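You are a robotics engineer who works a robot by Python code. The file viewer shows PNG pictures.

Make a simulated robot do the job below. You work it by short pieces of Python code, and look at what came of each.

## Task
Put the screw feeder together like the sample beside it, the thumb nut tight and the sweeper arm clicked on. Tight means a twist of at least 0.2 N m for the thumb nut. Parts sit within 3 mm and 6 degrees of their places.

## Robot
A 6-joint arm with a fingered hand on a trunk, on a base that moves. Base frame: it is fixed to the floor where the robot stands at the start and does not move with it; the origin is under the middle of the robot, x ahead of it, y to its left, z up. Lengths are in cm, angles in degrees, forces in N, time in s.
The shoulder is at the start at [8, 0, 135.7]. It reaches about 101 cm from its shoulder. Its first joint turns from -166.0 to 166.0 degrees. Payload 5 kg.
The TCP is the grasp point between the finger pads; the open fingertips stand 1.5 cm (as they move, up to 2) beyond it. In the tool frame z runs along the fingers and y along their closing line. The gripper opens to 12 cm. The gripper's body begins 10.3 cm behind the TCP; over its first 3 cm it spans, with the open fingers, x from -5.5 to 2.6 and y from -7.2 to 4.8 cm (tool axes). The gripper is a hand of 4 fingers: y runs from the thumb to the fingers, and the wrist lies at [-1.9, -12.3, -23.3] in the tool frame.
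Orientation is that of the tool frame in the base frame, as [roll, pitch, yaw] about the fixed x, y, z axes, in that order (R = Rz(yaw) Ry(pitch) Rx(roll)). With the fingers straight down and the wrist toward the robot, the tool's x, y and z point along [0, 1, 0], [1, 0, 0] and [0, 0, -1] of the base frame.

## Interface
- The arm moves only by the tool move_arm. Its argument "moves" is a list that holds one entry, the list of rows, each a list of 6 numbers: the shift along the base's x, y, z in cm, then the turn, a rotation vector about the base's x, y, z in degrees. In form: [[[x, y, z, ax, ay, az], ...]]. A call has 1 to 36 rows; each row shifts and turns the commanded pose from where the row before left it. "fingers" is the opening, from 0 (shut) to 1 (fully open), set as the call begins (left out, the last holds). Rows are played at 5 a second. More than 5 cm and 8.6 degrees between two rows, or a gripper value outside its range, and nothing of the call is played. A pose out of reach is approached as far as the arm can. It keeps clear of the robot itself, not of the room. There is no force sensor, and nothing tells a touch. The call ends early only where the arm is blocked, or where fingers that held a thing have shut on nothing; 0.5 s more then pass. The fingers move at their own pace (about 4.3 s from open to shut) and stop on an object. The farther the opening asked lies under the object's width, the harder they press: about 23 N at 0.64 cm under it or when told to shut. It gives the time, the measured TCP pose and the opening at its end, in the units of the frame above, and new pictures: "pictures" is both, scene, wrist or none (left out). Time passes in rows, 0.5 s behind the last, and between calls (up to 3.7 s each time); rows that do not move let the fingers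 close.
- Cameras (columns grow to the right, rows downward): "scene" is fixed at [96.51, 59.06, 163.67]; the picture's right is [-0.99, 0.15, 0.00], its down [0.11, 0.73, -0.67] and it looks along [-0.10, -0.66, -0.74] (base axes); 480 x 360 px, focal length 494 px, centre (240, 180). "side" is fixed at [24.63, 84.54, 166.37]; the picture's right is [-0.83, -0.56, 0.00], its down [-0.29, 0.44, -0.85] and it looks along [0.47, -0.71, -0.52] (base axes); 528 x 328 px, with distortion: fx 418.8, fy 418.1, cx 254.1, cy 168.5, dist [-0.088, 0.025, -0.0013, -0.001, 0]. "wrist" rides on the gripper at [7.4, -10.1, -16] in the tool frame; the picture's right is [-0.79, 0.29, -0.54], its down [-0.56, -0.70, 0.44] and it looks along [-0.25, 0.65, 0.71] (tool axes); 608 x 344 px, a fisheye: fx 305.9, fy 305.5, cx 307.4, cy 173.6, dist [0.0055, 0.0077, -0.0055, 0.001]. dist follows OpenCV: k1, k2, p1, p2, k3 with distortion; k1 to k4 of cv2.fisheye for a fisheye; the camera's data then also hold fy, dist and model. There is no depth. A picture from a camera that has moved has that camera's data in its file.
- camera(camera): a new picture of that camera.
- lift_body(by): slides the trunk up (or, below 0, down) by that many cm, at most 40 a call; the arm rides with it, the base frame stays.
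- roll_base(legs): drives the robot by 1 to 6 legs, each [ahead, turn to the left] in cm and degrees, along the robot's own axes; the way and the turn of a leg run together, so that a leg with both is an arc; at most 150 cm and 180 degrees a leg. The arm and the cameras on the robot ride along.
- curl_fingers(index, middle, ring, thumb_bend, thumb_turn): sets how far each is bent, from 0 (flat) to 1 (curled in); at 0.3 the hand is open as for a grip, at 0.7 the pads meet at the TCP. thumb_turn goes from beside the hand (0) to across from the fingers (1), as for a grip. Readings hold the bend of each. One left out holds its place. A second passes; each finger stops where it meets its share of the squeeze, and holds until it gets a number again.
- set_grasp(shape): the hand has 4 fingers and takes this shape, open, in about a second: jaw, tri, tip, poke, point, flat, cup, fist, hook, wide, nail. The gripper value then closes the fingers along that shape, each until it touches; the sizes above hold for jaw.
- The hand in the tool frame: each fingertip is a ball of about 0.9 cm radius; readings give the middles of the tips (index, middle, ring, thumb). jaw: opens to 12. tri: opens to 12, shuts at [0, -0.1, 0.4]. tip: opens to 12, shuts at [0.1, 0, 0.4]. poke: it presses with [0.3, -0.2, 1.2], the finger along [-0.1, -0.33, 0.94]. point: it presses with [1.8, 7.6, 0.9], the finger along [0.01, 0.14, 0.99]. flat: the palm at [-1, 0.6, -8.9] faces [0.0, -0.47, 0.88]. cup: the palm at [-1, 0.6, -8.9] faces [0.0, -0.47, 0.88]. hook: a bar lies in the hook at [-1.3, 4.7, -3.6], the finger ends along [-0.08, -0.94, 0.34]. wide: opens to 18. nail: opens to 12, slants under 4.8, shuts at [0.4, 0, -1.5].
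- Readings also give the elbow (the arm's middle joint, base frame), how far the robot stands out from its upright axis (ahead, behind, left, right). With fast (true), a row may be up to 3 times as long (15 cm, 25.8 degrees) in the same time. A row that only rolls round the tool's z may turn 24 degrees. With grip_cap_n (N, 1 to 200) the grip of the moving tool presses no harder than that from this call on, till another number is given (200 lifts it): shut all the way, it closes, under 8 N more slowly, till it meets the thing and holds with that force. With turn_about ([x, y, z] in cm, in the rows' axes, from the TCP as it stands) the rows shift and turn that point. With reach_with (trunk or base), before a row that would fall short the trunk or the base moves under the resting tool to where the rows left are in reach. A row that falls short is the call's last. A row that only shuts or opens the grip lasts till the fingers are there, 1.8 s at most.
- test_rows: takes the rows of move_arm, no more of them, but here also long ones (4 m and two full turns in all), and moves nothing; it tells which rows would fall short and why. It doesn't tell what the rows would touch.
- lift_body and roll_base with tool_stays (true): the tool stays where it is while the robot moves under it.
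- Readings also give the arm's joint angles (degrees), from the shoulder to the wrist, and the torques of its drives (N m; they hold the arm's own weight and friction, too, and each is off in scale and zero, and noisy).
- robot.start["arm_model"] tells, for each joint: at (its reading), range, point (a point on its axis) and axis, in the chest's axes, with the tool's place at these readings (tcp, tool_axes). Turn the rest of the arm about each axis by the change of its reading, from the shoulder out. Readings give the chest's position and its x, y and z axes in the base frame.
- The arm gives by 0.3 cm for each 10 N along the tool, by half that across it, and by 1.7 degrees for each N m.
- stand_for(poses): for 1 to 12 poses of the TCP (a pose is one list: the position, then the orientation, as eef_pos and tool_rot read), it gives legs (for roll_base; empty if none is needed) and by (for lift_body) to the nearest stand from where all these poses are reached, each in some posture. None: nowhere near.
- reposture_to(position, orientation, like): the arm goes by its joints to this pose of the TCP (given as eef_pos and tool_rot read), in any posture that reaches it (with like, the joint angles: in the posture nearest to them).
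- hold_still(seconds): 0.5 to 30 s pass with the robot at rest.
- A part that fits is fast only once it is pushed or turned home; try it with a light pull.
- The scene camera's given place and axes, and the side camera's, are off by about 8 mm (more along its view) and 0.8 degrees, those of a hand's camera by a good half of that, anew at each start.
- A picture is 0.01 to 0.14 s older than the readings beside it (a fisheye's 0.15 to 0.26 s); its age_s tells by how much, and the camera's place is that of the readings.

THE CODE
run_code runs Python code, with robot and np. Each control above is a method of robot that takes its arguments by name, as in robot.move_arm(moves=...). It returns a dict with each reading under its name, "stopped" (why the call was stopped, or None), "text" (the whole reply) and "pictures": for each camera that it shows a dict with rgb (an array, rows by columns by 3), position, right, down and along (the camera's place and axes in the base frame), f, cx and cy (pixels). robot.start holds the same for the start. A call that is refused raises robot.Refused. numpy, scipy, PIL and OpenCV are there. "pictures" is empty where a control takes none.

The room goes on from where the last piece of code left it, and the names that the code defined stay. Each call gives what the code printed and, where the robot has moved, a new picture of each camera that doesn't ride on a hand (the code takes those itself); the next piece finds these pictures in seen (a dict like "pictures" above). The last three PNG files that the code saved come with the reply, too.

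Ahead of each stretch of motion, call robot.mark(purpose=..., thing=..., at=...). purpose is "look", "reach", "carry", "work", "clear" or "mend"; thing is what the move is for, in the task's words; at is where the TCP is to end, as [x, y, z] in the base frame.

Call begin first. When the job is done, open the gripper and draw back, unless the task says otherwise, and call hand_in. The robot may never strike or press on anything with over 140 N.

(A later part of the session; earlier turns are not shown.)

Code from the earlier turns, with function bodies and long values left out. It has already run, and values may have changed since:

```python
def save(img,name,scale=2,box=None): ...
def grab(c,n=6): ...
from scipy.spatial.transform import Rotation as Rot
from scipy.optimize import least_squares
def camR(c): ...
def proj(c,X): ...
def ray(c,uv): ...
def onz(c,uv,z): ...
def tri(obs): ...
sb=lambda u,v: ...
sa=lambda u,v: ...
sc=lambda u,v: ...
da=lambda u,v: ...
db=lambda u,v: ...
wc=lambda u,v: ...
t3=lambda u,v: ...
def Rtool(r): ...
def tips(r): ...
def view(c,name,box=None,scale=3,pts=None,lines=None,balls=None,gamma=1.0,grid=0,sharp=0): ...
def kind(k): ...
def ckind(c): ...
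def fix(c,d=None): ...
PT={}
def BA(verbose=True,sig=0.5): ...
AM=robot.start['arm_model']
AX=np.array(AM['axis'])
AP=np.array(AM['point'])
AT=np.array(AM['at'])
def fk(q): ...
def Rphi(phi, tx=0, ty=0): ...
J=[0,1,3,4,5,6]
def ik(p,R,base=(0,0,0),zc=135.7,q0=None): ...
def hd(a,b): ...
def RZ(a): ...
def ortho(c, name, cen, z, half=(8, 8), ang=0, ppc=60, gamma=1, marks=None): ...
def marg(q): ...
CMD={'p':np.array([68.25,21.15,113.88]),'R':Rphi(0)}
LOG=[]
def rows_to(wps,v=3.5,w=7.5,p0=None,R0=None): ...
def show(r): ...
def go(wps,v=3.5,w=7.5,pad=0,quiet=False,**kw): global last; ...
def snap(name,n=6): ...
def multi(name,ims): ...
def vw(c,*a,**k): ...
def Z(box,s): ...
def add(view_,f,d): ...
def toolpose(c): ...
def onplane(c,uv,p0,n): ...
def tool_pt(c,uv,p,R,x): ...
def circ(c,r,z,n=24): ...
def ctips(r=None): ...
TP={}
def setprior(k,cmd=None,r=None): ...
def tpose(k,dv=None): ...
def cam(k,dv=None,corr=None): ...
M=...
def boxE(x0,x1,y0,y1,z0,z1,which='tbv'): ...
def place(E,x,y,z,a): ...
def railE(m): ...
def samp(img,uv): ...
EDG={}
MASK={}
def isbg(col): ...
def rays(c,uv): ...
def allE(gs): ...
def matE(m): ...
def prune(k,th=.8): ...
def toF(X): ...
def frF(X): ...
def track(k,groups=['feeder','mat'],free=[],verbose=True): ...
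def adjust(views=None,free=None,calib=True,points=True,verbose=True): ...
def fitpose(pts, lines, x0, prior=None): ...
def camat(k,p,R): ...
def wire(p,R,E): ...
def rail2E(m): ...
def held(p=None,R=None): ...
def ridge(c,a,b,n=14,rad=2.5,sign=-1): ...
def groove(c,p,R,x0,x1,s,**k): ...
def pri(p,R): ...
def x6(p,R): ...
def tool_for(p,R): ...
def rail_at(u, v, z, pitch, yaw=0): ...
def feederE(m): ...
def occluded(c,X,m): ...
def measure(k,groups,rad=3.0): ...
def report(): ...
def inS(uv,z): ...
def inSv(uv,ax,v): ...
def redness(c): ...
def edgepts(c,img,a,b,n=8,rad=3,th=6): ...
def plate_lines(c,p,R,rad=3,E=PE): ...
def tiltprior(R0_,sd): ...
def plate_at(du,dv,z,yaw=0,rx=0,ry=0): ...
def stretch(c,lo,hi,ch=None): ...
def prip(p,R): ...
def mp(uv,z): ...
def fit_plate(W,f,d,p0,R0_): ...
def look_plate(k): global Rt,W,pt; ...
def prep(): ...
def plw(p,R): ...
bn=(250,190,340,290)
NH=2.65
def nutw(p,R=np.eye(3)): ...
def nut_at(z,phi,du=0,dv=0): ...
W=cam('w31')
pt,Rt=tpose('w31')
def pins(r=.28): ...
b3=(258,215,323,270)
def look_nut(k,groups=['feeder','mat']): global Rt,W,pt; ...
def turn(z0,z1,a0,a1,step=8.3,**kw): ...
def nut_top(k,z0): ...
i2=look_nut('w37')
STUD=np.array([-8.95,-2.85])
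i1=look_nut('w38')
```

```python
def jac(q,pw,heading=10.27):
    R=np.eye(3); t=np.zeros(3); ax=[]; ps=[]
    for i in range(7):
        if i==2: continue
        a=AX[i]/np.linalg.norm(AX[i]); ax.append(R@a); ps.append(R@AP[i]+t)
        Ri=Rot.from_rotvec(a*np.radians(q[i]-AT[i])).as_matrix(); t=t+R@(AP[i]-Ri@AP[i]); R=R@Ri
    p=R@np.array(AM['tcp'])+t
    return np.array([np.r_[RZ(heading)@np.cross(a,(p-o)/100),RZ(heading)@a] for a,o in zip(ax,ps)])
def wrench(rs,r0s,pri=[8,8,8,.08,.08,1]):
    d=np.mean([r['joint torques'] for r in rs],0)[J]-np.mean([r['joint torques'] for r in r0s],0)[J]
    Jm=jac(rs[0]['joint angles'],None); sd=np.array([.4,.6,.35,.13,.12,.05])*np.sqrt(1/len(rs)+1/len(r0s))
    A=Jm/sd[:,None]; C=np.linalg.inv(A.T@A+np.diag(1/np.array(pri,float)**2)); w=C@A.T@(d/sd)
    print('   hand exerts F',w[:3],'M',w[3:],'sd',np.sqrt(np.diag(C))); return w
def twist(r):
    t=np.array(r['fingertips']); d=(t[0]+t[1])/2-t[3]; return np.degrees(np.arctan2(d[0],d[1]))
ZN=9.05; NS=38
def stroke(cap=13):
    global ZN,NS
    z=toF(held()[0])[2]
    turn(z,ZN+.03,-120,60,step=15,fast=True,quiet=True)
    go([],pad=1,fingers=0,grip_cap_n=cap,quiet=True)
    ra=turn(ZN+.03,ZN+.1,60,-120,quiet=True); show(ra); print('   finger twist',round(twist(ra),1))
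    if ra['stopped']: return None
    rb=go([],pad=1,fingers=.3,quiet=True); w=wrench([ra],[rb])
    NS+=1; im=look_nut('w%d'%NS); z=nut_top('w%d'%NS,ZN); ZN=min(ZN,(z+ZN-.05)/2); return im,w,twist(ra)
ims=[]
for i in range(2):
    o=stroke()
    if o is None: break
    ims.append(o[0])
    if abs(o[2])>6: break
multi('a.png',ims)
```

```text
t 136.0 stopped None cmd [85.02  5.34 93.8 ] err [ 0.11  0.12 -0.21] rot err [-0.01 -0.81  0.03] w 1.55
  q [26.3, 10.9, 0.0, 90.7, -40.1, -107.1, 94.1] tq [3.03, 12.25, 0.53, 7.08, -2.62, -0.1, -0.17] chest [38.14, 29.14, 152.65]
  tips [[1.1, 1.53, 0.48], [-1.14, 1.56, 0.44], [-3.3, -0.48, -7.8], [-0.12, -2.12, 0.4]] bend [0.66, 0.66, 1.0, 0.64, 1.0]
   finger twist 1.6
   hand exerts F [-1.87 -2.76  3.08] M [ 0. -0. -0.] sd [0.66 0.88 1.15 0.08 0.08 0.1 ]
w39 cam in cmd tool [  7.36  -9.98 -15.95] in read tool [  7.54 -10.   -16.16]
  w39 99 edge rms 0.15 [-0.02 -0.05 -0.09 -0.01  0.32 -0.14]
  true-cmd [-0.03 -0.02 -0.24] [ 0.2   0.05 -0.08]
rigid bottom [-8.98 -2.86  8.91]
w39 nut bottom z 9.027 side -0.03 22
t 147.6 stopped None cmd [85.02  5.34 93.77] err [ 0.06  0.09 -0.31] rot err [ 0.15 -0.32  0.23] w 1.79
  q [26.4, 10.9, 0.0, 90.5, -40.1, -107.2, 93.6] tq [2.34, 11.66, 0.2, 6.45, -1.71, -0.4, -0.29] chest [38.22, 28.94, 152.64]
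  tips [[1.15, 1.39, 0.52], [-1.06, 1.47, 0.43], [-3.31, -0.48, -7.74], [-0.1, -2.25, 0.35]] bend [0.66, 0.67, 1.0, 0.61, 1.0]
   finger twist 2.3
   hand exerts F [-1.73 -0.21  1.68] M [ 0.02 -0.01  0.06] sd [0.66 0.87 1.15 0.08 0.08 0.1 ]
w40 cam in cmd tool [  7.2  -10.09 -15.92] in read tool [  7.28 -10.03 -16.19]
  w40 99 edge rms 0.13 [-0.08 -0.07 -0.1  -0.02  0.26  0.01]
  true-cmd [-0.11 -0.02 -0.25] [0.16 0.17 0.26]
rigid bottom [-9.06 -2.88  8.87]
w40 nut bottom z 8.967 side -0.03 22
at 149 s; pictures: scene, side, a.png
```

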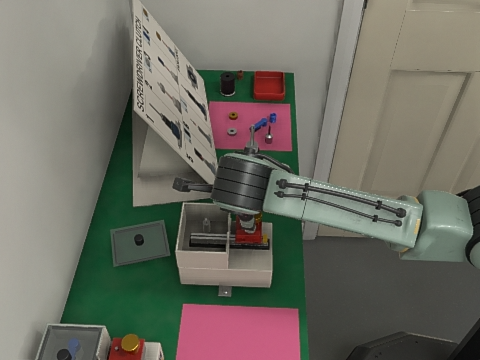

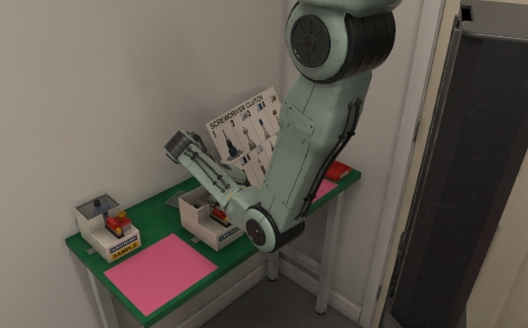

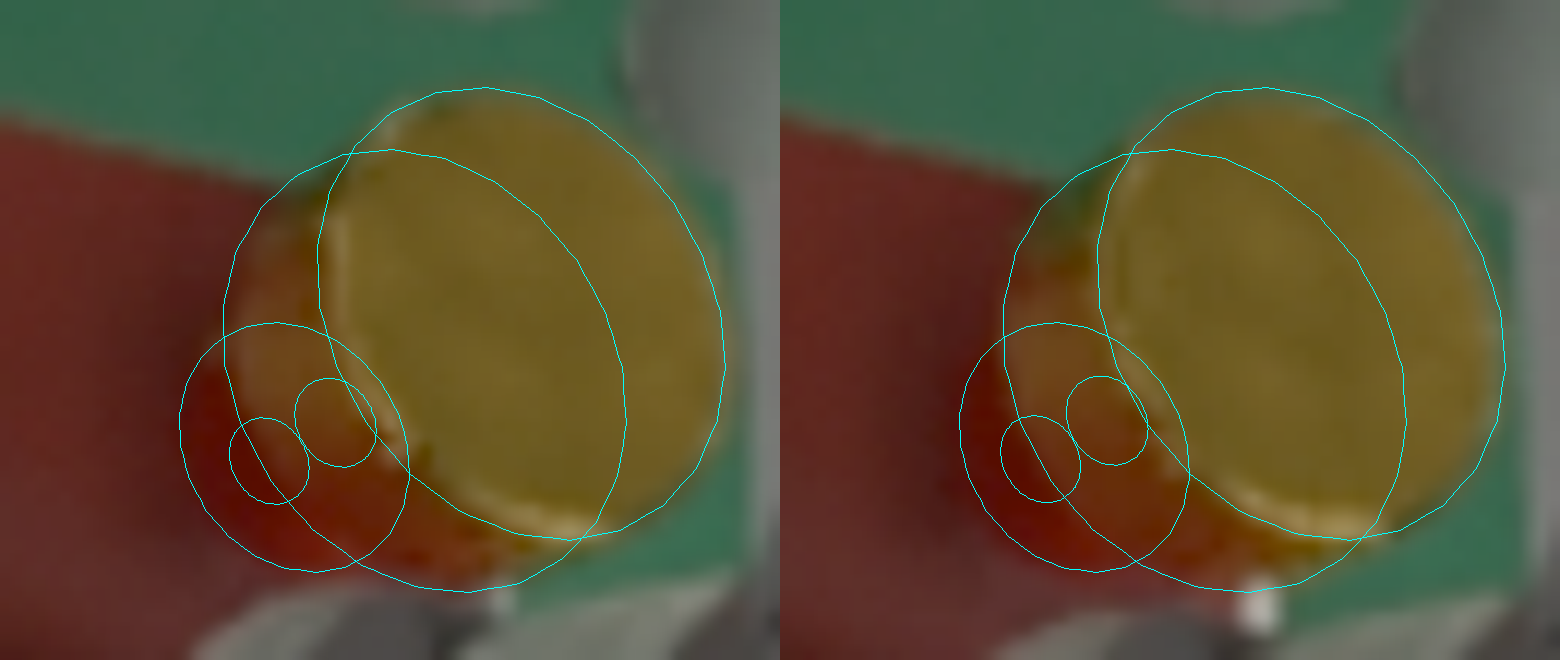

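```python
CMD['p']=CMD['p']+[-.03,0,-.17]
def stroke(cap=13):
    global ZN,NS
    z=toF(held()[0])[2]
    turn(z,ZN+.06,-120,60,step=15,fast=True,quiet=True)
    go([],pad=1,fingers=0,grip_cap_n=cap,quiet=True)
    ra=turn(ZN+.06,ZN+.08,60,-120,quiet=True); show(ra); print('   finger twist',round(twist(ra),1))
    if ra['stopped']: return None
    rb=go([],pad=1,fingers=.3,quiet=True); w=wrench([ra],[rb])
    NS+=1; im=look_nut('w%d'%NS); z=nut_top('w%d'%NS,ZN); ZN=min(ZN,(z+ZN-.04)/2)
    CMD['p']=CMD['p']+.5*(pt-CMD['p']+[.04,0,.07])
    return im,w,twist(ra)
ims=[]
for i in range(3):
    o=stroke()
    if o is None: break
    ims.append(o[0])
    if abs(o[2])>5 or abs(o[1][5])>.2: break
multi('a.png',ims[-2:])
```

```text
t 158.8 stopped None cmd [85.02  5.34 93.7 ] err [ 0.15  0.07 -0.11] rot err [ 0.08 -0.05  0.33] w 1.51
  q [26.3, 11.1, 0.0, 90.4, -40.2, -107.4, 93.4] tq [1.75, 12.39, 0.2, 6.48, -1.54, 0.0, -0.18] chest [38.01, 29.16, 152.61]
  tips [[1.17, 1.38, 0.55], [-1.2, 1.42, 0.41], [-3.34, -0.53, -7.79], [0.02, -2.15, 0.28]] bend [0.66, 0.67, 1.0, 0.62, 1.0]
   finger twist -0.6
   hand exerts F [ 0.27 -0.47  0.28] M [ 0.02  0.   -0.04] sd [0.66 0.87 1.15 0.08 0.08 0.1 ]
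w41 cam in cmd tool [  7.2  -10.07 -15.95] in read tool [  7.32 -10.03 -16.04]
  w41 99 edge rms 0.14 [-0.01 -0.02 -0.06  0.    0.33 -0.05]
  true-cmd [-0.08  0.01 -0.12] [0.09 0.35 0.15]
rigid bottom [-9.05 -2.85  8.93]
w41 nut bottom z 8.925 side -0.04 22
t 170.0 stopped None cmd [85.02  5.34 93.66] err [-0.02  0.15 -0.07] rot err [ 0.05 -0.5   0.43] w 1.62
  q [26.3, 10.9, 0.0, 90.7, -40.1, -107.2, 93.4] tq [3.69, 13.8, 0.51, 7.39, -2.69, 0.76, -0.01] chest [37.9, 29.14, 152.65]
  tips [[1.11, 1.48, 0.39], [-1.06, 1.4, 0.5], [-3.26, -0.53, -7.78], [-0.09, -2.05, 0.31]] bend [0.66, 0.67, 1.0, 0.63, 1.0]
   finger twist 1.9
   hand exerts F [ 0.9  -5.83  1.37] M [ 0.01 -0.    0.05] sd [0.66 0.87 1.15 0.08 0.08 0.1 ]
w42 cam in cmd tool [  7.33  -9.9  -16.15] in read tool [  7.41  -9.96 -16.2 ]
  w42 99 edge rms 0.14 [-0.   -0.08 -0.02 -0.02  0.3  -0.02]
  true-cmd [-0.05 -0.11 -0.01] [0.19 0.28 0.21]
rigid bottom [-9.   -2.96  8.99]
w42 nut bottom z 8.868 side -0.03 22
t 181.1 stopped None cmd [85.02  5.34 93.61] err [ 0.07  0.04 -0.06] rot err [ 0.   -0.58  0.23] w 1.58
  q [26.2, 10.9, 0.0, 90.6, -40.1, -107.1, 93.8] tq [2.78, 13.92, 0.7, 6.63, -2.15, 0.89, 0.06] chest [37.98, 29.02, 152.72]
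  tips [[1.11, 1.55, 0.43], [-1.18, 1.43, 0.41], [-3.31, -0.49, -7.82], [-0.16, -2.11, 0.38]] bend [0.66, 0.67, 1.0, 0.63, 1.0]
   finger twist 2.0
   hand exerts F [ 2.47 -4.88 -0.4 ] M [-0.    0.01 -0.15] sd [0.66 0.88 1.15 0.08 0.08 0.1 ]
w43 cam in cmd tool [  7.32 -10.02 -15.97] in read tool [  7.28 -10.04 -16.03]
  w43 99 edge rms 0.16 [ 0.04 -0.02 -0.09 -0.01  0.22 -0.04]
  true-cmd [ 0.04 -0.05 -0.14] [0.09 0.2  0.09]
rigid bottom [-8.92 -2.89  8.82]
w43 nut bottom z 8.813 side -0.02 22
at 183 s; pictures: scene, side, a.png
```

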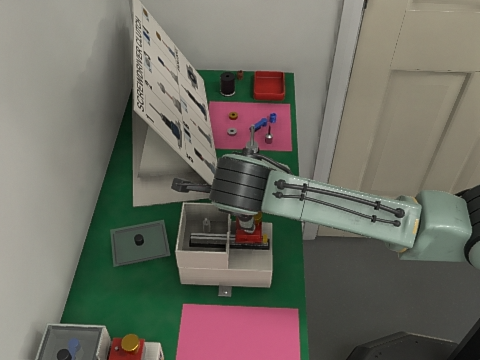

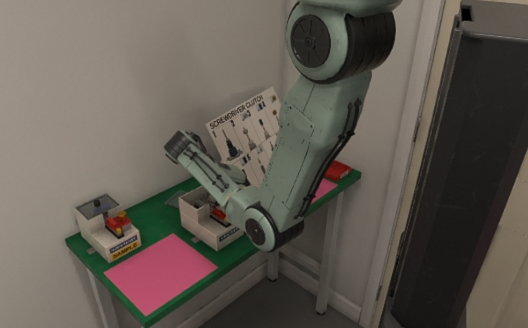

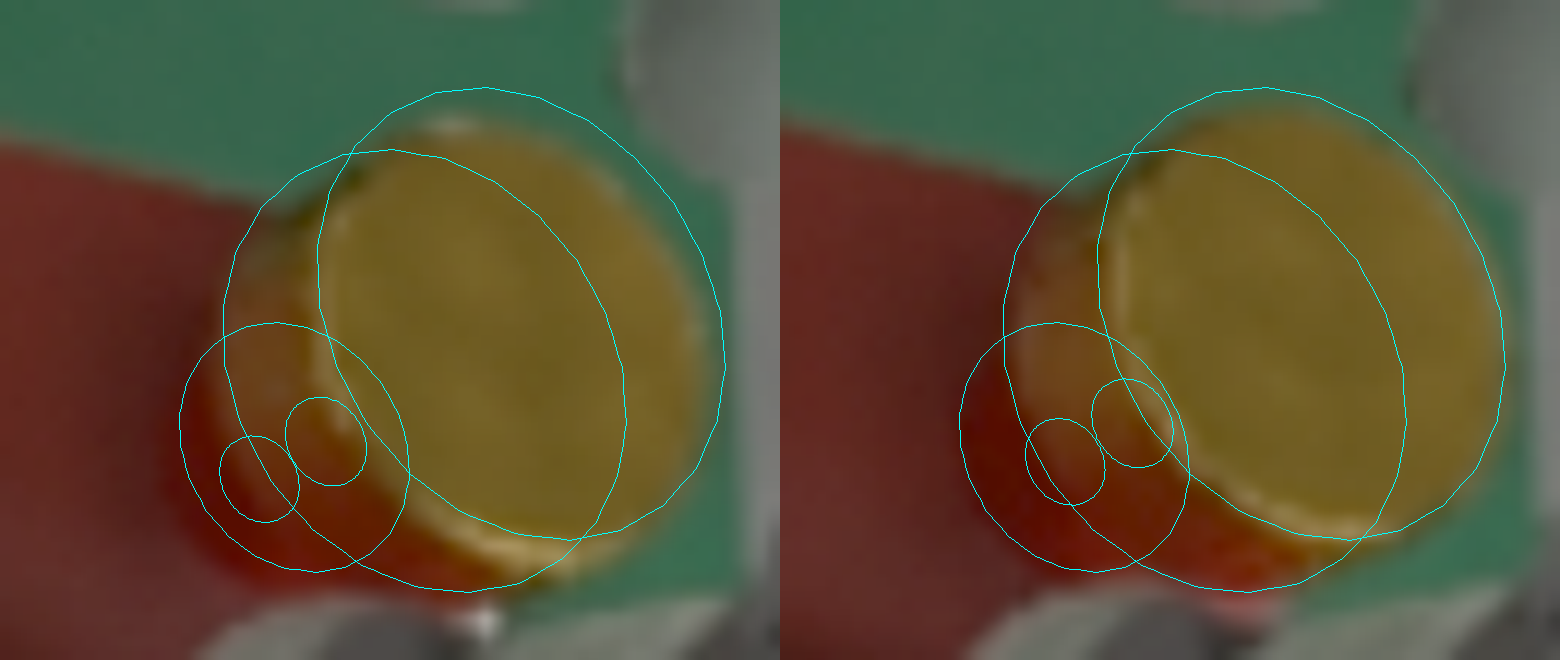

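```python
ims=[]; zs=[8.813]
for i in range(3):
    o=stroke()
    if o is None: break
    ims.append(o[0]); zs.append(nut_top('w%d'%NS,ZN))
    if abs(o[2])>3.5 or abs(o[1][5])>.2 or zs[-2]-zs[-1]<.025: break
multi('a.png',ims[-2:])
```

```text
t 192.7 stopped None cmd [85.02  5.34 93.56] err [0.01 0.05 0.06] rot err [-0.21 -0.35  0.43] w 1.68
  q [26.2, 10.8, 0.0, 90.7, -40.3, -107.0, 93.6] tq [2.71, 9.6, 0.07, 5.43, -1.78, -0.88, -0.42] chest [38.09, 29.03, 152.62]
  tips [[1.09, 1.32, 0.51], [-1.24, 1.39, 0.45], [-3.32, -0.53, -7.78], [-0.06, -2.11, 0.31]] bend [0.66, 0.67, 1.0, 0.62, 1.0]
   finger twist -0.2
   hand exerts F [-3.69  0.06 -0.14] M [0.01 0.   0.04] sd [0.66 0.88 1.15 0.08 0.08 0.1 ]
w44 cam in cmd tool [  7.25  -9.98 -16.01] in read tool [  7.48 -10.11 -16.01]
  w44 99 edge rms 0.14 [-0.06 -0.01 -0.03 -0.    0.29 -0.05]
  true-cmd [-0.16 -0.01 -0.06] [0.08 0.2  0.02]
rigid bottom [-9.12 -2.89  8.85]
w44 nut bottom z 8.763 side -0.03 22
w44 nut bottom z 8.764 side -0.03 22
t 204.1 stopped None cmd [85.02  5.34 93.51] err [ 0.23 -0.19 -0.04] rot err [ 0.07 -0.27  0.23] w 1.34
  q [26.4, 11.3, 0.0, 90.0, -40.2, -107.0, 93.6] tq [1.04, 7.84, 0.52, 4.75, -0.32, -2.29, -0.53] chest [38.14, 28.77, 152.54]
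  tips [[1.21, 0.86, 0.42], [-1.1, 1.51, 0.48], [-3.32, -0.55, -7.81], [0.86, -2.03, 0.34]] bend [0.7, 0.66, 1.0, 0.63, 0.98]
   finger twist -14.1
   hand exerts F [-6.2   7.09 -0.41] M [ 0.05  0.   -0.15] sd [0.66 0.87 1.14 0.08 0.08 0.1 ]
w45 cam in cmd tool [  7.36  -9.99 -16.11] in read tool [  7.42 -10.04 -16.15]
  w45 99 edge rms 0.14 [ 0.03 -0.02 -0.01  0.01  0.28 -0.09]
  true-cmd [ 0.03 -0.02 -0.04] [0.28 0.16 0.16]
rigid bottom [-8.92 -2.86  8.81]
w45 nut bottom z 8.743 side -0.02 22
w45 nut bottom z 8.741 side -0.02 22
at 206 s; pictures: scene, side, a.png
```

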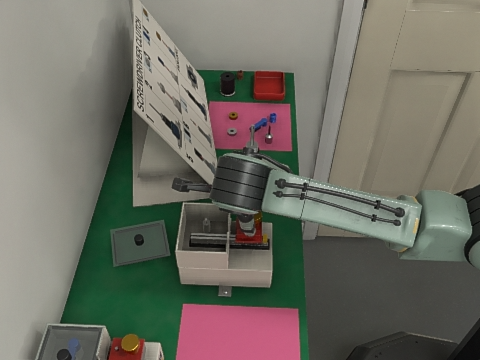

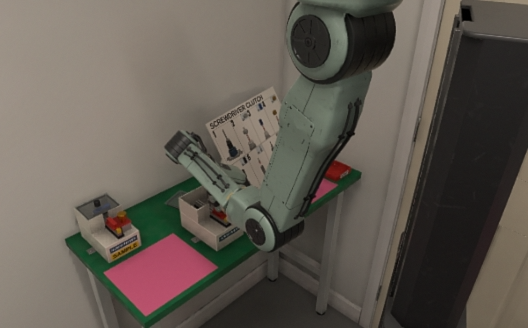

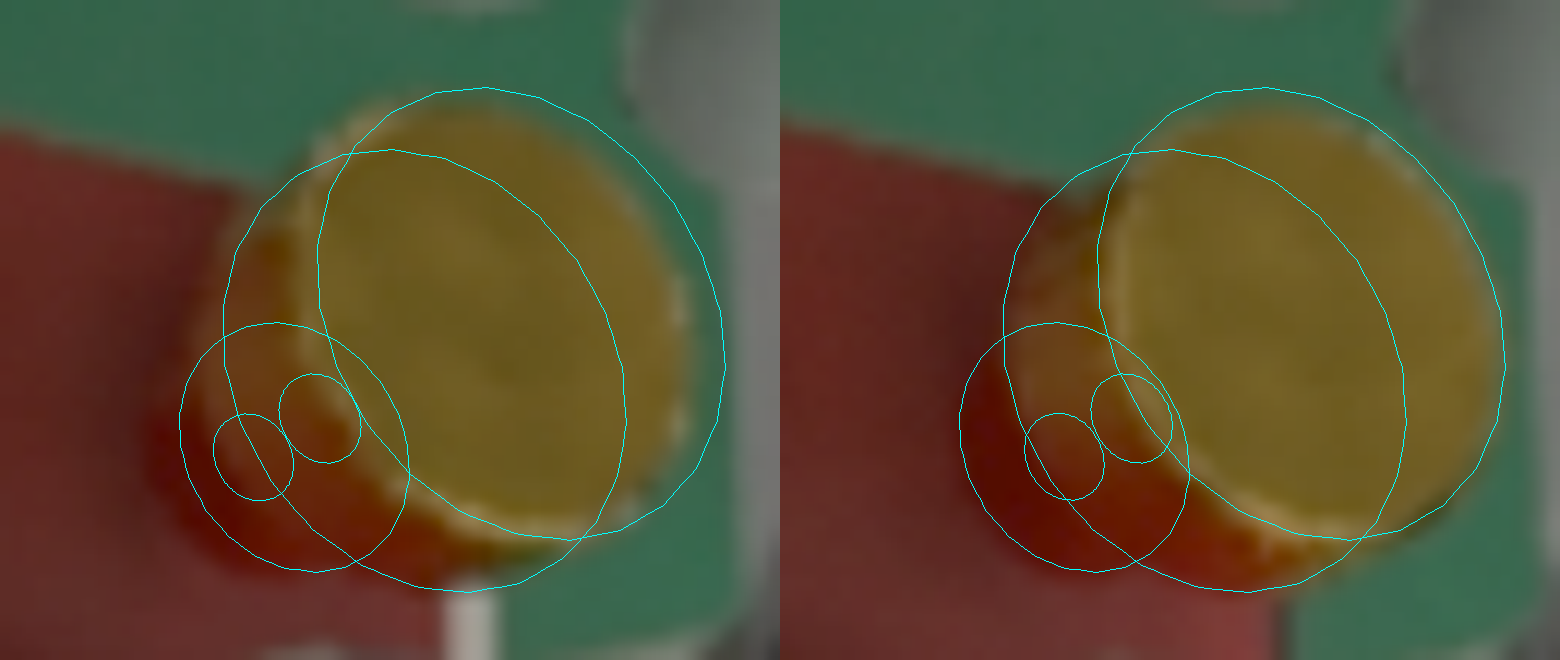

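```python
def gfeat(q,j):
    R=np.eye(3); F=[1.]; a_j=None
    for i in range(7):
        if i==2: continue
        a=AX[i]/np.linalg.norm(AX[i])
        if i==j: a_j=R@a
        R=R@Rot.from_rotvec(a*np.radians(q[i]-AT[i])).as_matrix()
        if a_j is not None and j>0: F+=list(np.cross([0,0,1],a_j)@R)
    return F
free=[r for p,R,r in LOG if (r['width']>1.9 and not (48<r['time_s']<55) and not (73<r['time_s']<74)) or 55<r['time_s']<62 or 76<r['time_s']<82 or 103<r['time_s']<106]
GM={}; GS={}
for j in J:
    A=np.array([gfeat(r['joint angles'],j) for r in free]); b=np.array([r['joint torques'][j] for r in free])
    GM[j]=np.linalg.solve(A.T@A+1e-3*np.eye(A.shape[1]),A.T@b); GS[j]=np.std(A@GM[j]-b)*1.1
print(len(free),GS)
def wrench2(rs,pri=[10,10,10,.06,.06,1],quiet=False):
    sd=np.array([GS[j] for j in J]); A=[]; d=[]
    for r in rs:
        A.append(jac(r['joint angles'],None)/sd[:,None]); d.append([(r['joint torques'][j]-GM[j]@gfeat(r['joint angles'],j))/GS[j] for j in J])
    A=np.concatenate(A); d=np.concatenate(d); C=np.linalg.inv(A.T@A+np.diag(1/np.array(pri,float)**2)); w=C@A.T@d
    if not quiet: print('   F',w[:3],'M',w[3:],'sd',np.sqrt(np.diag(C)))
    return w,np.sqrt(np.diag(C))
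for p,R,r in LOG[-22:]:
    if r['width']<1.9 and r['joint angles'][6]>0: print(r['time_s'],end=''); wrench2([r])
BASE=(38.05,29.03,10.27)
for ph in [20,0,-30,-60,-90,-120]:
    q=ik(*nut_at(8.8,ph),BASE,152.6,q0=[40,10,0,90,np.sign(ph+30)*30,-90,-ph*.7-20])[0]
    print(ph,wrench2([{'joint angles':q,'joint torques':[0]*7}],quiet=True)[1])
```

```text
37 {0: np.float64(0.3691074956110879), 1: np.float64(0.36703779313669044), 3: np.float64(0.30415749994194546), 4: np.float64(0.10460161205597658), 5: np.float64(0.08761265828109023), 6: np.float64(0.05725713839784669)}
147.6   F [-1.69  0.01  1.38] M [0.03 0.   0.03] sd [0.4  0.52 0.64 0.06 0.06 0.08]
158.8   F [ 0.12 -0.08  0.64] M [ 0.02  0.   -0.04] sd [0.4  0.52 0.64 0.06 0.06 0.08]
170.0   F [ 0.65 -5.41  1.64] M [ 0.02 -0.    0.02] sd [0.4  0.52 0.64 0.06 0.06 0.08]
181.1   F [ 2.23 -4.27 -0.24] M [ 0.01  0.01 -0.11] sd [0.4  0.53 0.64 0.06 0.06 0.08]
192.7   F [-3.98 -0.19 -0.25] M [0.02 0.01 0.1 ] sd [0.4  0.53 0.64 0.06 0.06 0.08]
204.1   F [-5.65  7.32 -0.24] M [ 0.05  0.01 -0.18] sd [0.4  0.52 0.64 0.06 0.06 0.08]
20 [0.59 0.39 0.69 0.06 0.06 0.08]
0 [0.66 0.39 0.76 0.06 0.06 0.08]
-30 [0.67 0.48 0.84 0.06 0.06 0.08]
-60 [0.56 0.6  0.83 0.06 0.06 0.08]
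-90 [0.44 0.6  0.74 0.06 0.06 0.08]
-120 [0.4  0.52 0.64 0.06 0.06 0.08]
at 206 s; pictures: none, as the robot has not moved
```

```python
robot.mark(purpose='work',thing='thumb nut',at=list(nut_at(8.8,-45)[0]))
turn(toF(held()[0])[2],8.76,-120,20,step=15,fast=True,quiet=True)
r=go([],pad=2,fingers=0,grip_cap_n=200); wrench2([r])
RS=[]; a=20
for da_ in [16,16,16,16]:
    r=turn(8.76,8.76,a,a-da_,quiet=True); a-=da_; RS.append(r)
    print(a,r['stopped'],r['fingertips'],r['joint torques'],round(twist(r),1)); w,_=wrench2([r])
    if r['stopped'] or w[5]<-.5: break
wrench2(RS[1:] or RS)
multi('a.png',[look_nut('w46')])
```

```text
t 210.4 stopped None cmd [85.23  5.39 93.41] err [-0.11 -0.01 -0.18] rot err [0.07 0.12 0.33] w 1.4
  q [59.2, 5.8, 0.0, 96.7, 36.5, -87.3, -65.9] tq [0.5, 10.35, 0.03, 5.98, 1.46, 0.63, -0.26] chest [37.96, 28.93, 152.67]
  tips [[1.08, 1.64, 0.54], [-1.16, 1.37, 0.38], [-3.31, -0.8, -7.43], [0.05, -1.92, 0.24]] bend [0.65, 0.67, 1.0, 0.63, 1.0]
   F [ 2.97  0.65 -3.34] M [0.03 0.01 0.1 ] sd [0.58 0.39 0.69 0.06 0.06 0.07]
4 None [[1.17, 1.26, 0.56], [-1.17, 1.51, 0.38], [-3.31, -0.55, -7.77], [-0.44, -2.05, 0.33]] [2.75, 10.85, 0.34, 7.97, 0.54, 2.07, -0.3] 7.3
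   F [ 2.86 -4.27 -2.28] M [-0.   -0.02 -0.13] sd [0.64 0.39 0.75 0.06 0.06 0.08]
-12 None [[1.2, 1.15, 0.5], [-1.17, 1.51, 0.38], [-3.31, -0.55, -7.77], [-0.63, -1.93, 0.27]] [2.18, 10.3, 0.56, 9.21, 0.0, 2.66, -0.23] 11.2
   F [ 2.62 -5.16 -0.82] M [-0.05 -0.01 -0.2 ] sd [0.68 0.41 0.8  0.06 0.06 0.08]
-28 None [[1.39, 1.35, 0.52], [-0.97, 1.42, 0.35], [-3.31, -0.55, -7.77], [-0.56, -1.85, 0.24]] [1.84, 7.24, 0.71, 8.69, 0.04, 2.04, 0.0] 13.4
   F [ 0.4  -1.47  0.06] M [-0.05 -0.04 -0.33] sd [0.68 0.47 0.84 0.06 0.06 0.08]
-44 None [[1.1, 1.59, 0.48], [-1.1, 0.84, 0.08], [-3.31, -0.55, -7.77], [-0.61, -1.77, 0.28]] [-2.04, 6.09, 0.71, 7.48, 2.28, 1.49, 0.32] 11.5
   F [ 4.78  8.03 -1.34] M [ 0.   -0.05 -0.22] sd [0.63 0.54 0.84 0.06 0.06 0.08]
   F [ 4.79 -0.82 -4.16] M [-0.09 -0.11 -0.28] sd [0.4  0.31 0.46 0.06 0.06 0.05]
w46 cam in cmd tool [  6.82  -9.97 -15.95] in read tool [  7.34  -9.88 -16.04]
  w46 171 edge rms 0.42 [ 0.56 -0.22  0.05  0.75  3.11  1.39]
  true-cmd [ 0.39 -0.45 -0.01] [0.76 3.27 1.85]
rigid bottom [-8.64 -3.22  8.76]
at 214 s; pictures: scene, side, a.png
```

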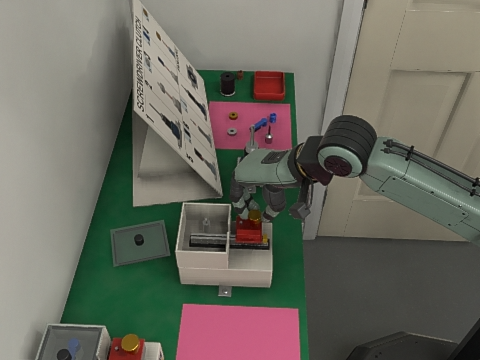

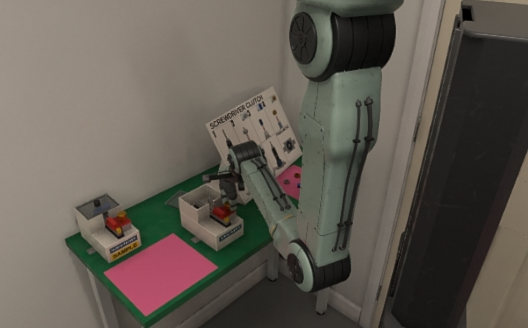

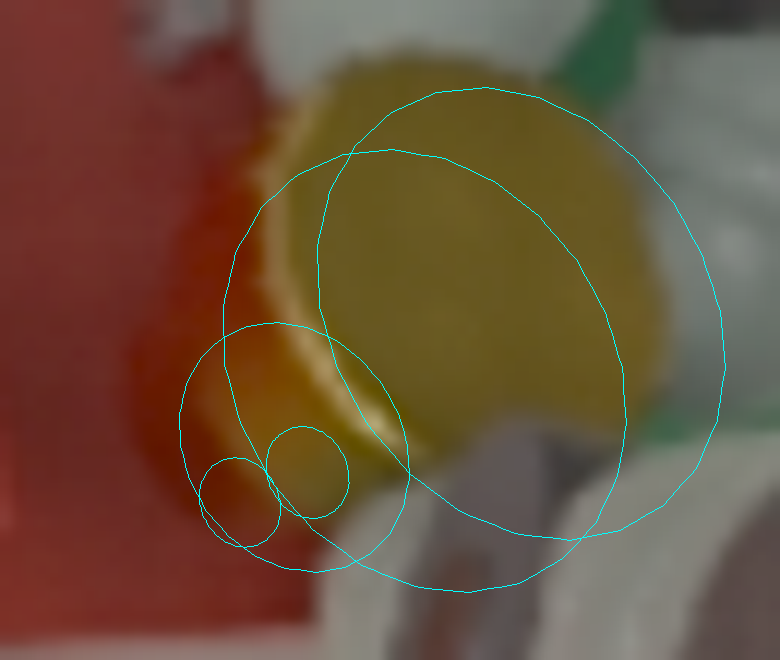

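```python
TP.pop('w46'); EDG.pop('w46')
HS=[]
for i in range(6):
    r=robot.hold_still(seconds=.5); HS.append(r); print(r['joint torques'],r['fingertips'][3],end=''); wrench2([r])
wrench2(HS); wrench2(HS,[10,10,10,.3,.3,1]); last=r; show(r)
```

```text
[-3.25, 6.65, 0.6, 7.81, 2.8, 1.67, 0.39] [-0.53, -1.67, 0.29]   F [ 6.27  9.66 -0.74] M [ 0.   -0.04 -0.18] sd [0.63 0.54 0.85 0.06 0.06 0.08]
[-3.55, 6.63, 0.67, 7.67, 2.77, 1.68, 0.45] [-0.53, -1.67, 0.29]   F [ 6.62  9.65 -1.15] M [-0.01 -0.04 -0.25] sd [0.63 0.54 0.85 0.06 0.06 0.08]
[-1.97, 7.02, 0.35, 7.35, 2.33, 1.55, 0.4] [-0.53, -1.69, 0.26]   F [ 5.68  7.71 -1.65] M [ 0.02 -0.03 -0.3 ] sd [0.63 0.54 0.85 0.06 0.06 0.08]
[-2.5, 6.78, 0.37, 7.94, 2.43, 1.63, 0.35] [-0.53, -1.69, 0.26]   F [ 5.25  8.58 -0.31] M [ 0.   -0.04 -0.21] sd [0.63 0.54 0.85 0.06 0.06 0.08]
[-2.18, 6.47, 0.71, 7.67, 2.32, 1.62, 0.34] [-0.53, -1.69, 0.26]   F [ 5.26  7.99 -1.09] M [ 0.   -0.05 -0.22] sd [0.63 0.54 0.85 0.06 0.06 0.08]
[-3.52, 7.16, 0.62, 7.52, 2.77, 1.55, 0.49] [-0.46, -1.68, 0.27]   F [ 6.55  9.76 -1.09] M [ 0.   -0.01 -0.31] sd [0.63 0.54 0.85 0.06 0.06 0.08]
   F [ 5.46  8.85 -1.02] M [ 0.01 -0.17 -0.19] sd [0.31 0.28 0.35 0.05 0.05 0.05]
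   F [ 3.73  8.49 -1.05] M [ 0.1  -0.63  0.03] sd [0.45 0.44 0.35 0.11 0.1  0.08]
t 217.1 stopped None cmd [85.15  5.29 93.41] err [-0.44 -0.31 -0.13] rot err [-0.15  0.27  0.43] w 1.01
  q [42.4, -6.5, 0.0, 110.3, -8.1, -65.2, 12.2] tq [-3.52, 7.16, 0.62, 7.52, 2.77, 1.55, 0.49] chest [37.93, 28.92, 152.71]
  tips [[1.2, 1.6, 0.49], [-1.24, 0.76, 0.17], [-3.31, -0.55, -7.77], [-0.46, -1.68, 0.27]] bend [0.64, 0.71, 1.0, 0.64, 1.0]
at 217 s; pictures: scene, side
```

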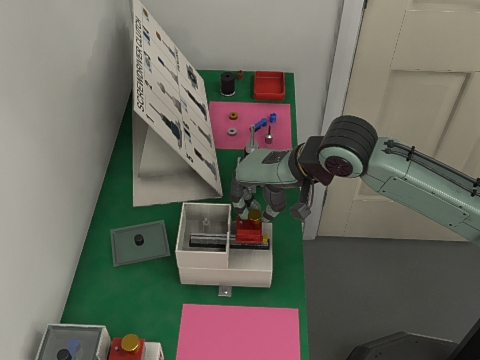

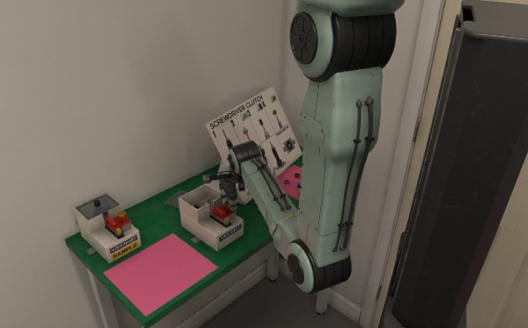

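```python
r=go([],pad=1,fingers=.3); REF44=[r]+[robot.hold_still(seconds=.5) for i in range(2)]
wrench2(REF44); wrench(HS,REF44); wrench(HS,REF44,[10,10,10,.3,.3,1])
r=turn(8.76,8.8,-44,-14,step=15,fast=True,pad=2); wrench2([r])
MASK['w47']=[(205,170),(330,170),(330,344),(205,344)]
multi('a.png',[look_nut('w47'),vw(W,(0,0,400,344),2,lines=allE(['feeder','mat']))]); nut_top('w47',8.75)
```

```text
t 218.8 stopped None cmd [85.15  5.29 93.41] err [-0.07 -0.04 -0.16] rot err [0.06 0.35 0.33] w 3.74
  q [42.1, -6.3, 0.0, 110.1, -8.2, -65.4, 12.8] tq [1.81, 5.38, 0.64, 8.59, -0.21, 1.39, -0.27] chest [37.97, 28.98, 152.55]
  tips [[1.11, 2.75, 0.49], [-1.07, 2.73, 0.4], [-3.32, -0.76, -6.55], [-0.03, -2.71, 0.31]] bend [0.58, 0.58, 0.95, 0.58, 1.0]
   F [-1.71  0.7   0.54] M [-0.05 -0.12  0.03] sd [0.4  0.35 0.49 0.06 0.06 0.05]
   hand exerts F [ 7.34  8.15 -1.64] M [ 0.04 -0.   -0.25] sd [0.59 0.51 0.7  0.08 0.08 0.07]
   hand exerts F [ 7.43  7.4  -1.57] M [ 0.25  0.02 -0.15] sd [0.89 0.8  0.71 0.19 0.2  0.12]
t 221.0 stopped None cmd [85.2   5.32 93.45] err [-0.11  0.11 -0.11] rot err [-0.12 -0.08  0.43] w 3.74
  q [53.2, -3.6, 0.0, 107.4, 19.6, -69.2, -30.5] tq [1.54, 6.94, 0.26, 7.33, 0.7, 1.15, -0.18] chest [37.93, 28.97, 152.55]
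  tips [[1.11, 2.75, 0.49], [-1.07, 2.73, 0.4], [-3.27, -0.74, -6.53], [-0.03, -2.71, 0.31]] bend [0.58, 0.58, 0.95, 0.58, 1.0]
   F [ 0.17  0.07 -1.87] M [-0.01 -0.02 -0.07] sd [0.69 0.42 0.81 0.06 0.06 0.08]
w47 cam in cmd tool [  7.1  -10.32 -15.85] in read tool [  7.08 -10.1  -15.98]
  w47 190 edge rms 0.15 [ 0.05 -0.09  0.05  0.08  0.07  0.33]
  true-cmd [-0.03 -0.13 -0.03] [-0.01  0.02  0.62]
rigid bottom [-8.96 -2.98  8.77]
w47 nut bottom z 8.901 side 0.03 22
at 221 s; pictures: scene, side, a.png
```

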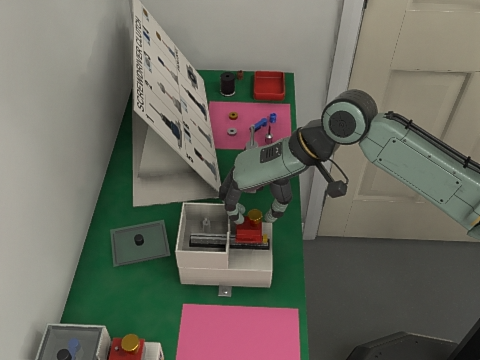

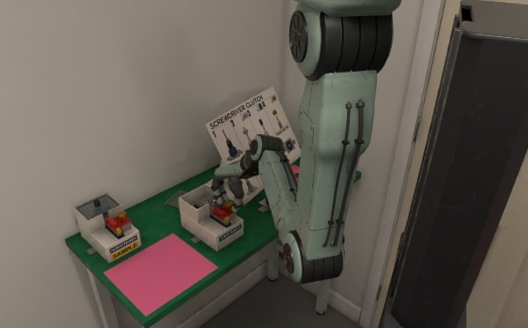

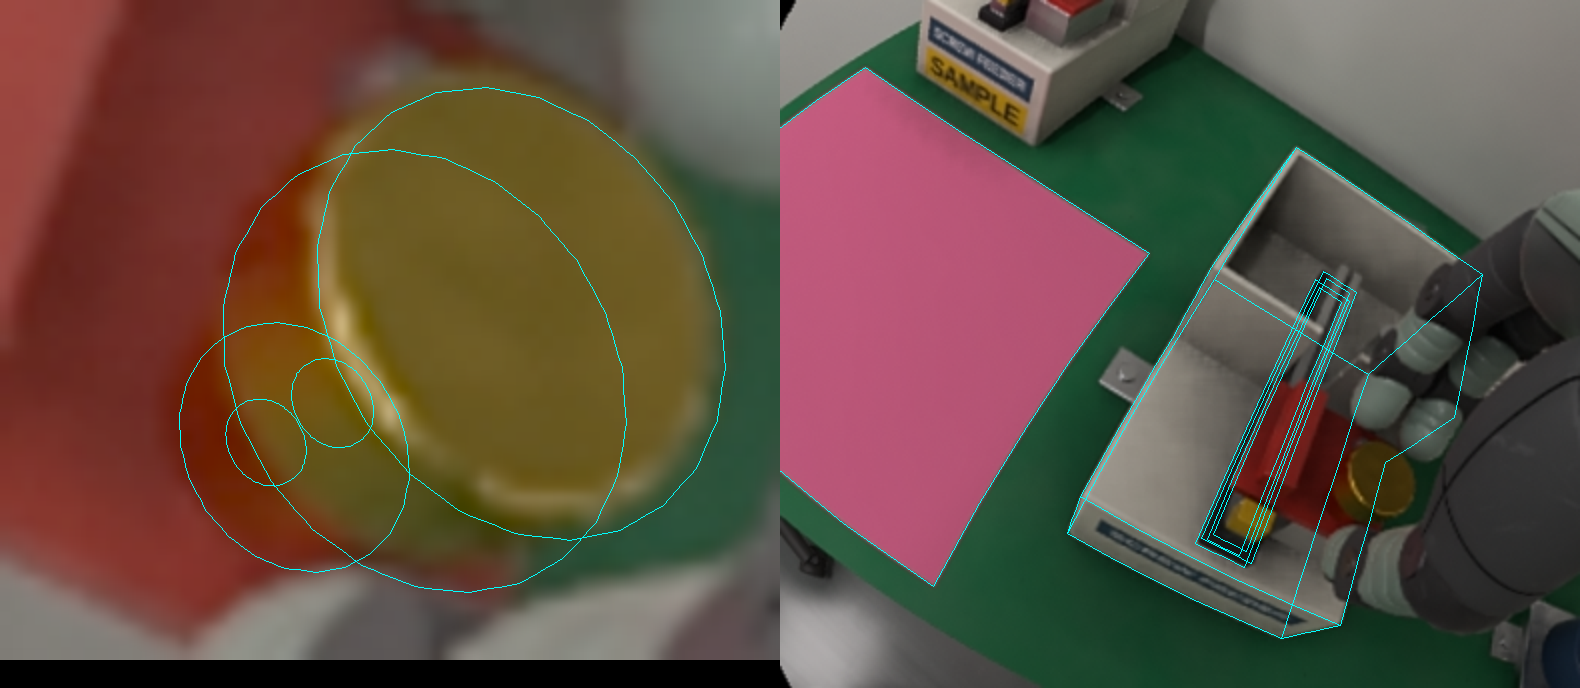

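```python
f3=Z(b3,12); top=onz(W,f3(510,290),M['zt']+8.76+NH); print(toF(top),Rt.T@(top-pt))
STUD=(toF(top)[:2]+STUD)/2; CMD['p']=pt+(frF(np.r_[STUD,0])-top)*[1,1,0]
r=go([nut_at(8.68,-14)],pad=2,fingers=0,grip_cap_n=200); wrench2([r])
r=turn(8.68,8.68,-14,-30,quiet=True); print(r['fingertips'],twist(r)); wrench2([r])
r=turn(8.68,8.68,-30,-44,quiet=True); HS=[r]
for i in range(3): HS.append(robot.hold_still(seconds=.5))
for r in HS: print(r['joint torques'],r['fingertips'],round(twist(r),1)); wrench([r],REF44)
print('all'); wrench(HS,REF44); wrench(HS,REF44,[10,10,10,.3,.3,1]); last=r
snap('w48',4); multi('a.png',[vw(camat('w48',CMD['p'],CMD['R']),bn,9,gamma=.6,lines=nutw(*held()),balls=[(x,.9) for x in ctips()[[0,1,3]]])])
```

```text
[-8.89 -2.85 11.41] [ 0.18 -0.04 -0.03]
t 222.0 stopped None cmd [85.23  5.32 93.33] err [ 0.07  0.2  -0.  ] rot err [-0.02  0.31  0.43] w 2.16
  q [52.7, -3.4, 0.0, 107.2, 19.0, -69.4, -29.9] tq [1.45, 6.91, 0.07, 7.2, 0.77, 1.08, -0.24] chest [37.92, 28.97, 152.55]
  tips [[1.11, 1.72, 0.49], [-1.13, 1.59, 0.58], [-3.27, -0.74, -6.53], [0.01, -2.37, 0.4]] bend [0.64, 0.65, 0.95, 0.61, 1.0]
   F [ 0.29  0.29 -2.02] M [-0.01 -0.02  0.02] sd [0.68 0.42 0.81 0.06 0.06 0.08]
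[[1.09, 1.3, 0.33], [-1.11, 1.53, 0.5], [-3.26, -0.82, -6.97], [-0.18, -2.09, 0.3]] 2.7767918438512686
   F [-2.22 -2.91 -0.79] M [-0.04 -0.03 -0.11] sd [0.67 0.47 0.84 0.06 0.06 0.08]
[2.97, 7.1, 0.4, 9.05, -1.45, 1.57, -0.17] [[1.15, 1.22, 0.46], [-1.11, 1.55, 0.45], [-3.27, -0.57, -7.68], [-0.54, -1.91, 0.28]] 9.6
   hand exerts F [-1.89 -3.31  1.89] M [-0.03  0.02 -0.26] sd [0.89 0.75 1.13 0.08 0.08 0.09]
[3.59, 7.0, 0.78, 8.46, -1.04, 1.61, -0.16] [[1.15, 1.22, 0.46], [-1.11, 1.55, 0.45], [-3.26, -0.51, -7.84], [-0.39, -1.98, 0.12]] 6.9
   hand exerts F [-0.66 -3.36  0.22] M [ 0.01 -0.   -0.22] sd [0.89 0.75 1.13 0.08 0.08 0.09]
[3.66, 7.33, 0.07, 8.2, -0.76, 1.59, -0.16] [[1.18, 1.32, 0.35], [-1.11, 1.55, 0.45], [-3.26, -0.51, -7.84], [-0.36, -2.01, 0.32]] 6.5
   hand exerts F [-0.   -3.02 -0.38] M [ 0.03 -0.   -0.18] sd [0.89 0.75 1.13 0.08 0.08 0.09]
[2.42, 7.89, 0.38, 8.28, -0.69, 1.79, -0.07] [[1.18, 1.32, 0.35], [-1.09, 1.5, 0.53], [-3.26, -0.51, -7.84], [-0.33, -2.04, 0.28]] 6.2
   hand exerts F [ 1.4  -2.62 -0.54] M [-0.    0.01 -0.23] sd [0.89 0.75 1.13 0.08 0.08 0.09]
all
   hand exerts F [-0.24 -3.1   0.29] M [ 0.    0.01 -0.23] sd [0.63 0.54 0.76 0.08 0.08 0.07]
   hand exerts F [ 0.11 -3.21  0.32] M [ 0.03  0.11 -0.25] sd [0.95 0.84 0.76 0.2  0.21 0.13]
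w48 cam in cmd tool [  7.32 -10.08 -15.94] in read tool [  7.2  -10.01 -15.91]
at 225 s; pictures: scene, side, a.png
```

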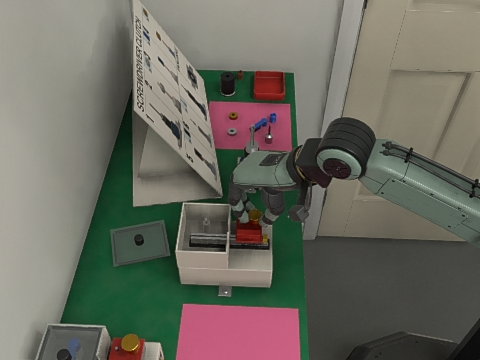

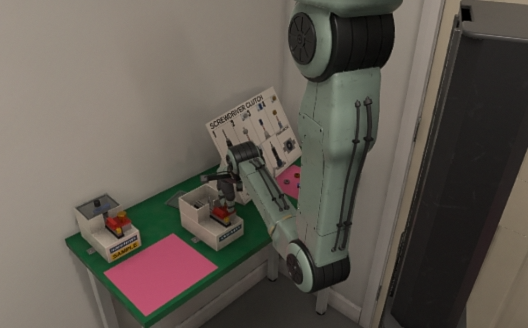

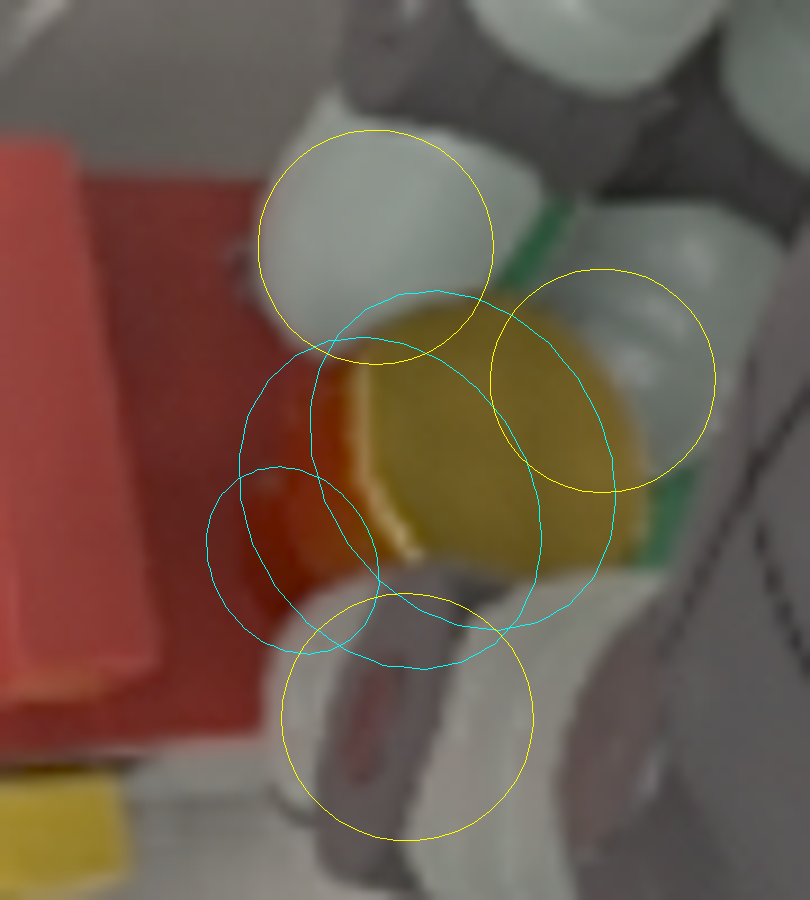

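```python
ra=turn(8.68,8.68,-44,-66,quiet=True); print(ra['fingertips'],twist(ra)); wrench2([ra])
robot.mark(purpose='clear',thing='thumb nut',at=list(CMD['p']+[0,0,5]))
rb=go([],pad=1,fingers=.3); wrench([ra],[rb])
MASK['w49']=[(230,150),(330,150),(330,344),(205,344)]
multi('a.png',[look_nut('w49')]); nut_top('w49',8.75)
# sweeper geometry from the pictures so far
for k in ['hub','spring','brass','washer','spindle']: print(k,PT[k])
def sww(p,R): return [circ((0,0),.75,z)@R.T+p for z in (0,1.6)]+wire(p,R,boxE(.5,4.5,-.55,.55,.8,1.6))
SW0=np.r_[PT['hub'][:2],M['zt']+.03]
multi('b.png',[vw(cam('scene2'),(240,105,290,150),14,gamma=.8,lines=sww(SW0,RZ(45))),vw(cam('side2'),(290,172,325,202),20,gamma=.6,lines=sww(SW0,RZ(45)))])
multi('c.png',[vw(cam(k),b,11,gamma=.6,lines=sww(SW0,RZ(45))) for k,b in [('w8',(385,268,450,338)),('w10',(385,245,450,315))]])
```

```text
[[1.18, 1.22, 0.4], [-1.22, 1.59, 0.52], [-3.26, -0.51, -7.84], [-0.21, -2.08, 0.35]] 3.120640286051306
   F [-1.97 -2.88 -0.19] M [-0.04 -0.03 -0.47] sd [0.53 0.61 0.82 0.06 0.06 0.08]
t 227.6 stopped None cmd [85.14  5.28 93.33] err [ 0.02  0.23 -0.06] rot err [0.09 0.03 0.43] w 3.84
  q [33.6, -4.3, 0.0, 108.0, -26.2, -74.1, 43.0] tq [1.43, 7.14, 0.43, 7.22, -0.78, 1.06, -0.38] chest [37.93, 28.97, 152.55]
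  tips [[1.24, 2.8, 0.39], [-1.19, 2.67, 0.48], [-3.25, -0.87, -6.76], [-0.03, -2.93, 0.28]] bend [0.58, 0.58, 0.96, 0.58, 1.0]
   hand exerts F [-1.53 -2.65  1.4 ] M [-0.02 -0.01 -0.68] sd [0.9  1.   1.34 0.08 0.08 0.1 ]
w49 cam in cmd tool [  7.27 -10.32 -15.91] in read tool [  7.24 -10.08 -15.94]
  w49 115 edge rms 0.18 [-0.01 -0.01 -0.05  0.   -0.02  0.1 ]
  true-cmd [-0.04  0.11 -0.11] [ 0.08 -0.    0.36]
rigid bottom [-8.98 -2.75  8.57]
w49 nut bottom z 8.767 side -0.04 22
hub [ 76.43 -31.39  83.08]
spring [ 73.88 -32.31  83.91]
brass [ 83.7  -35.34  82.51]
washer [ 84.84 -29.36  82.47]
spindle [ 82.19 -15.7   95.99]
at 228 s; pictures: scene, side, a.png, b.png, c.png
```

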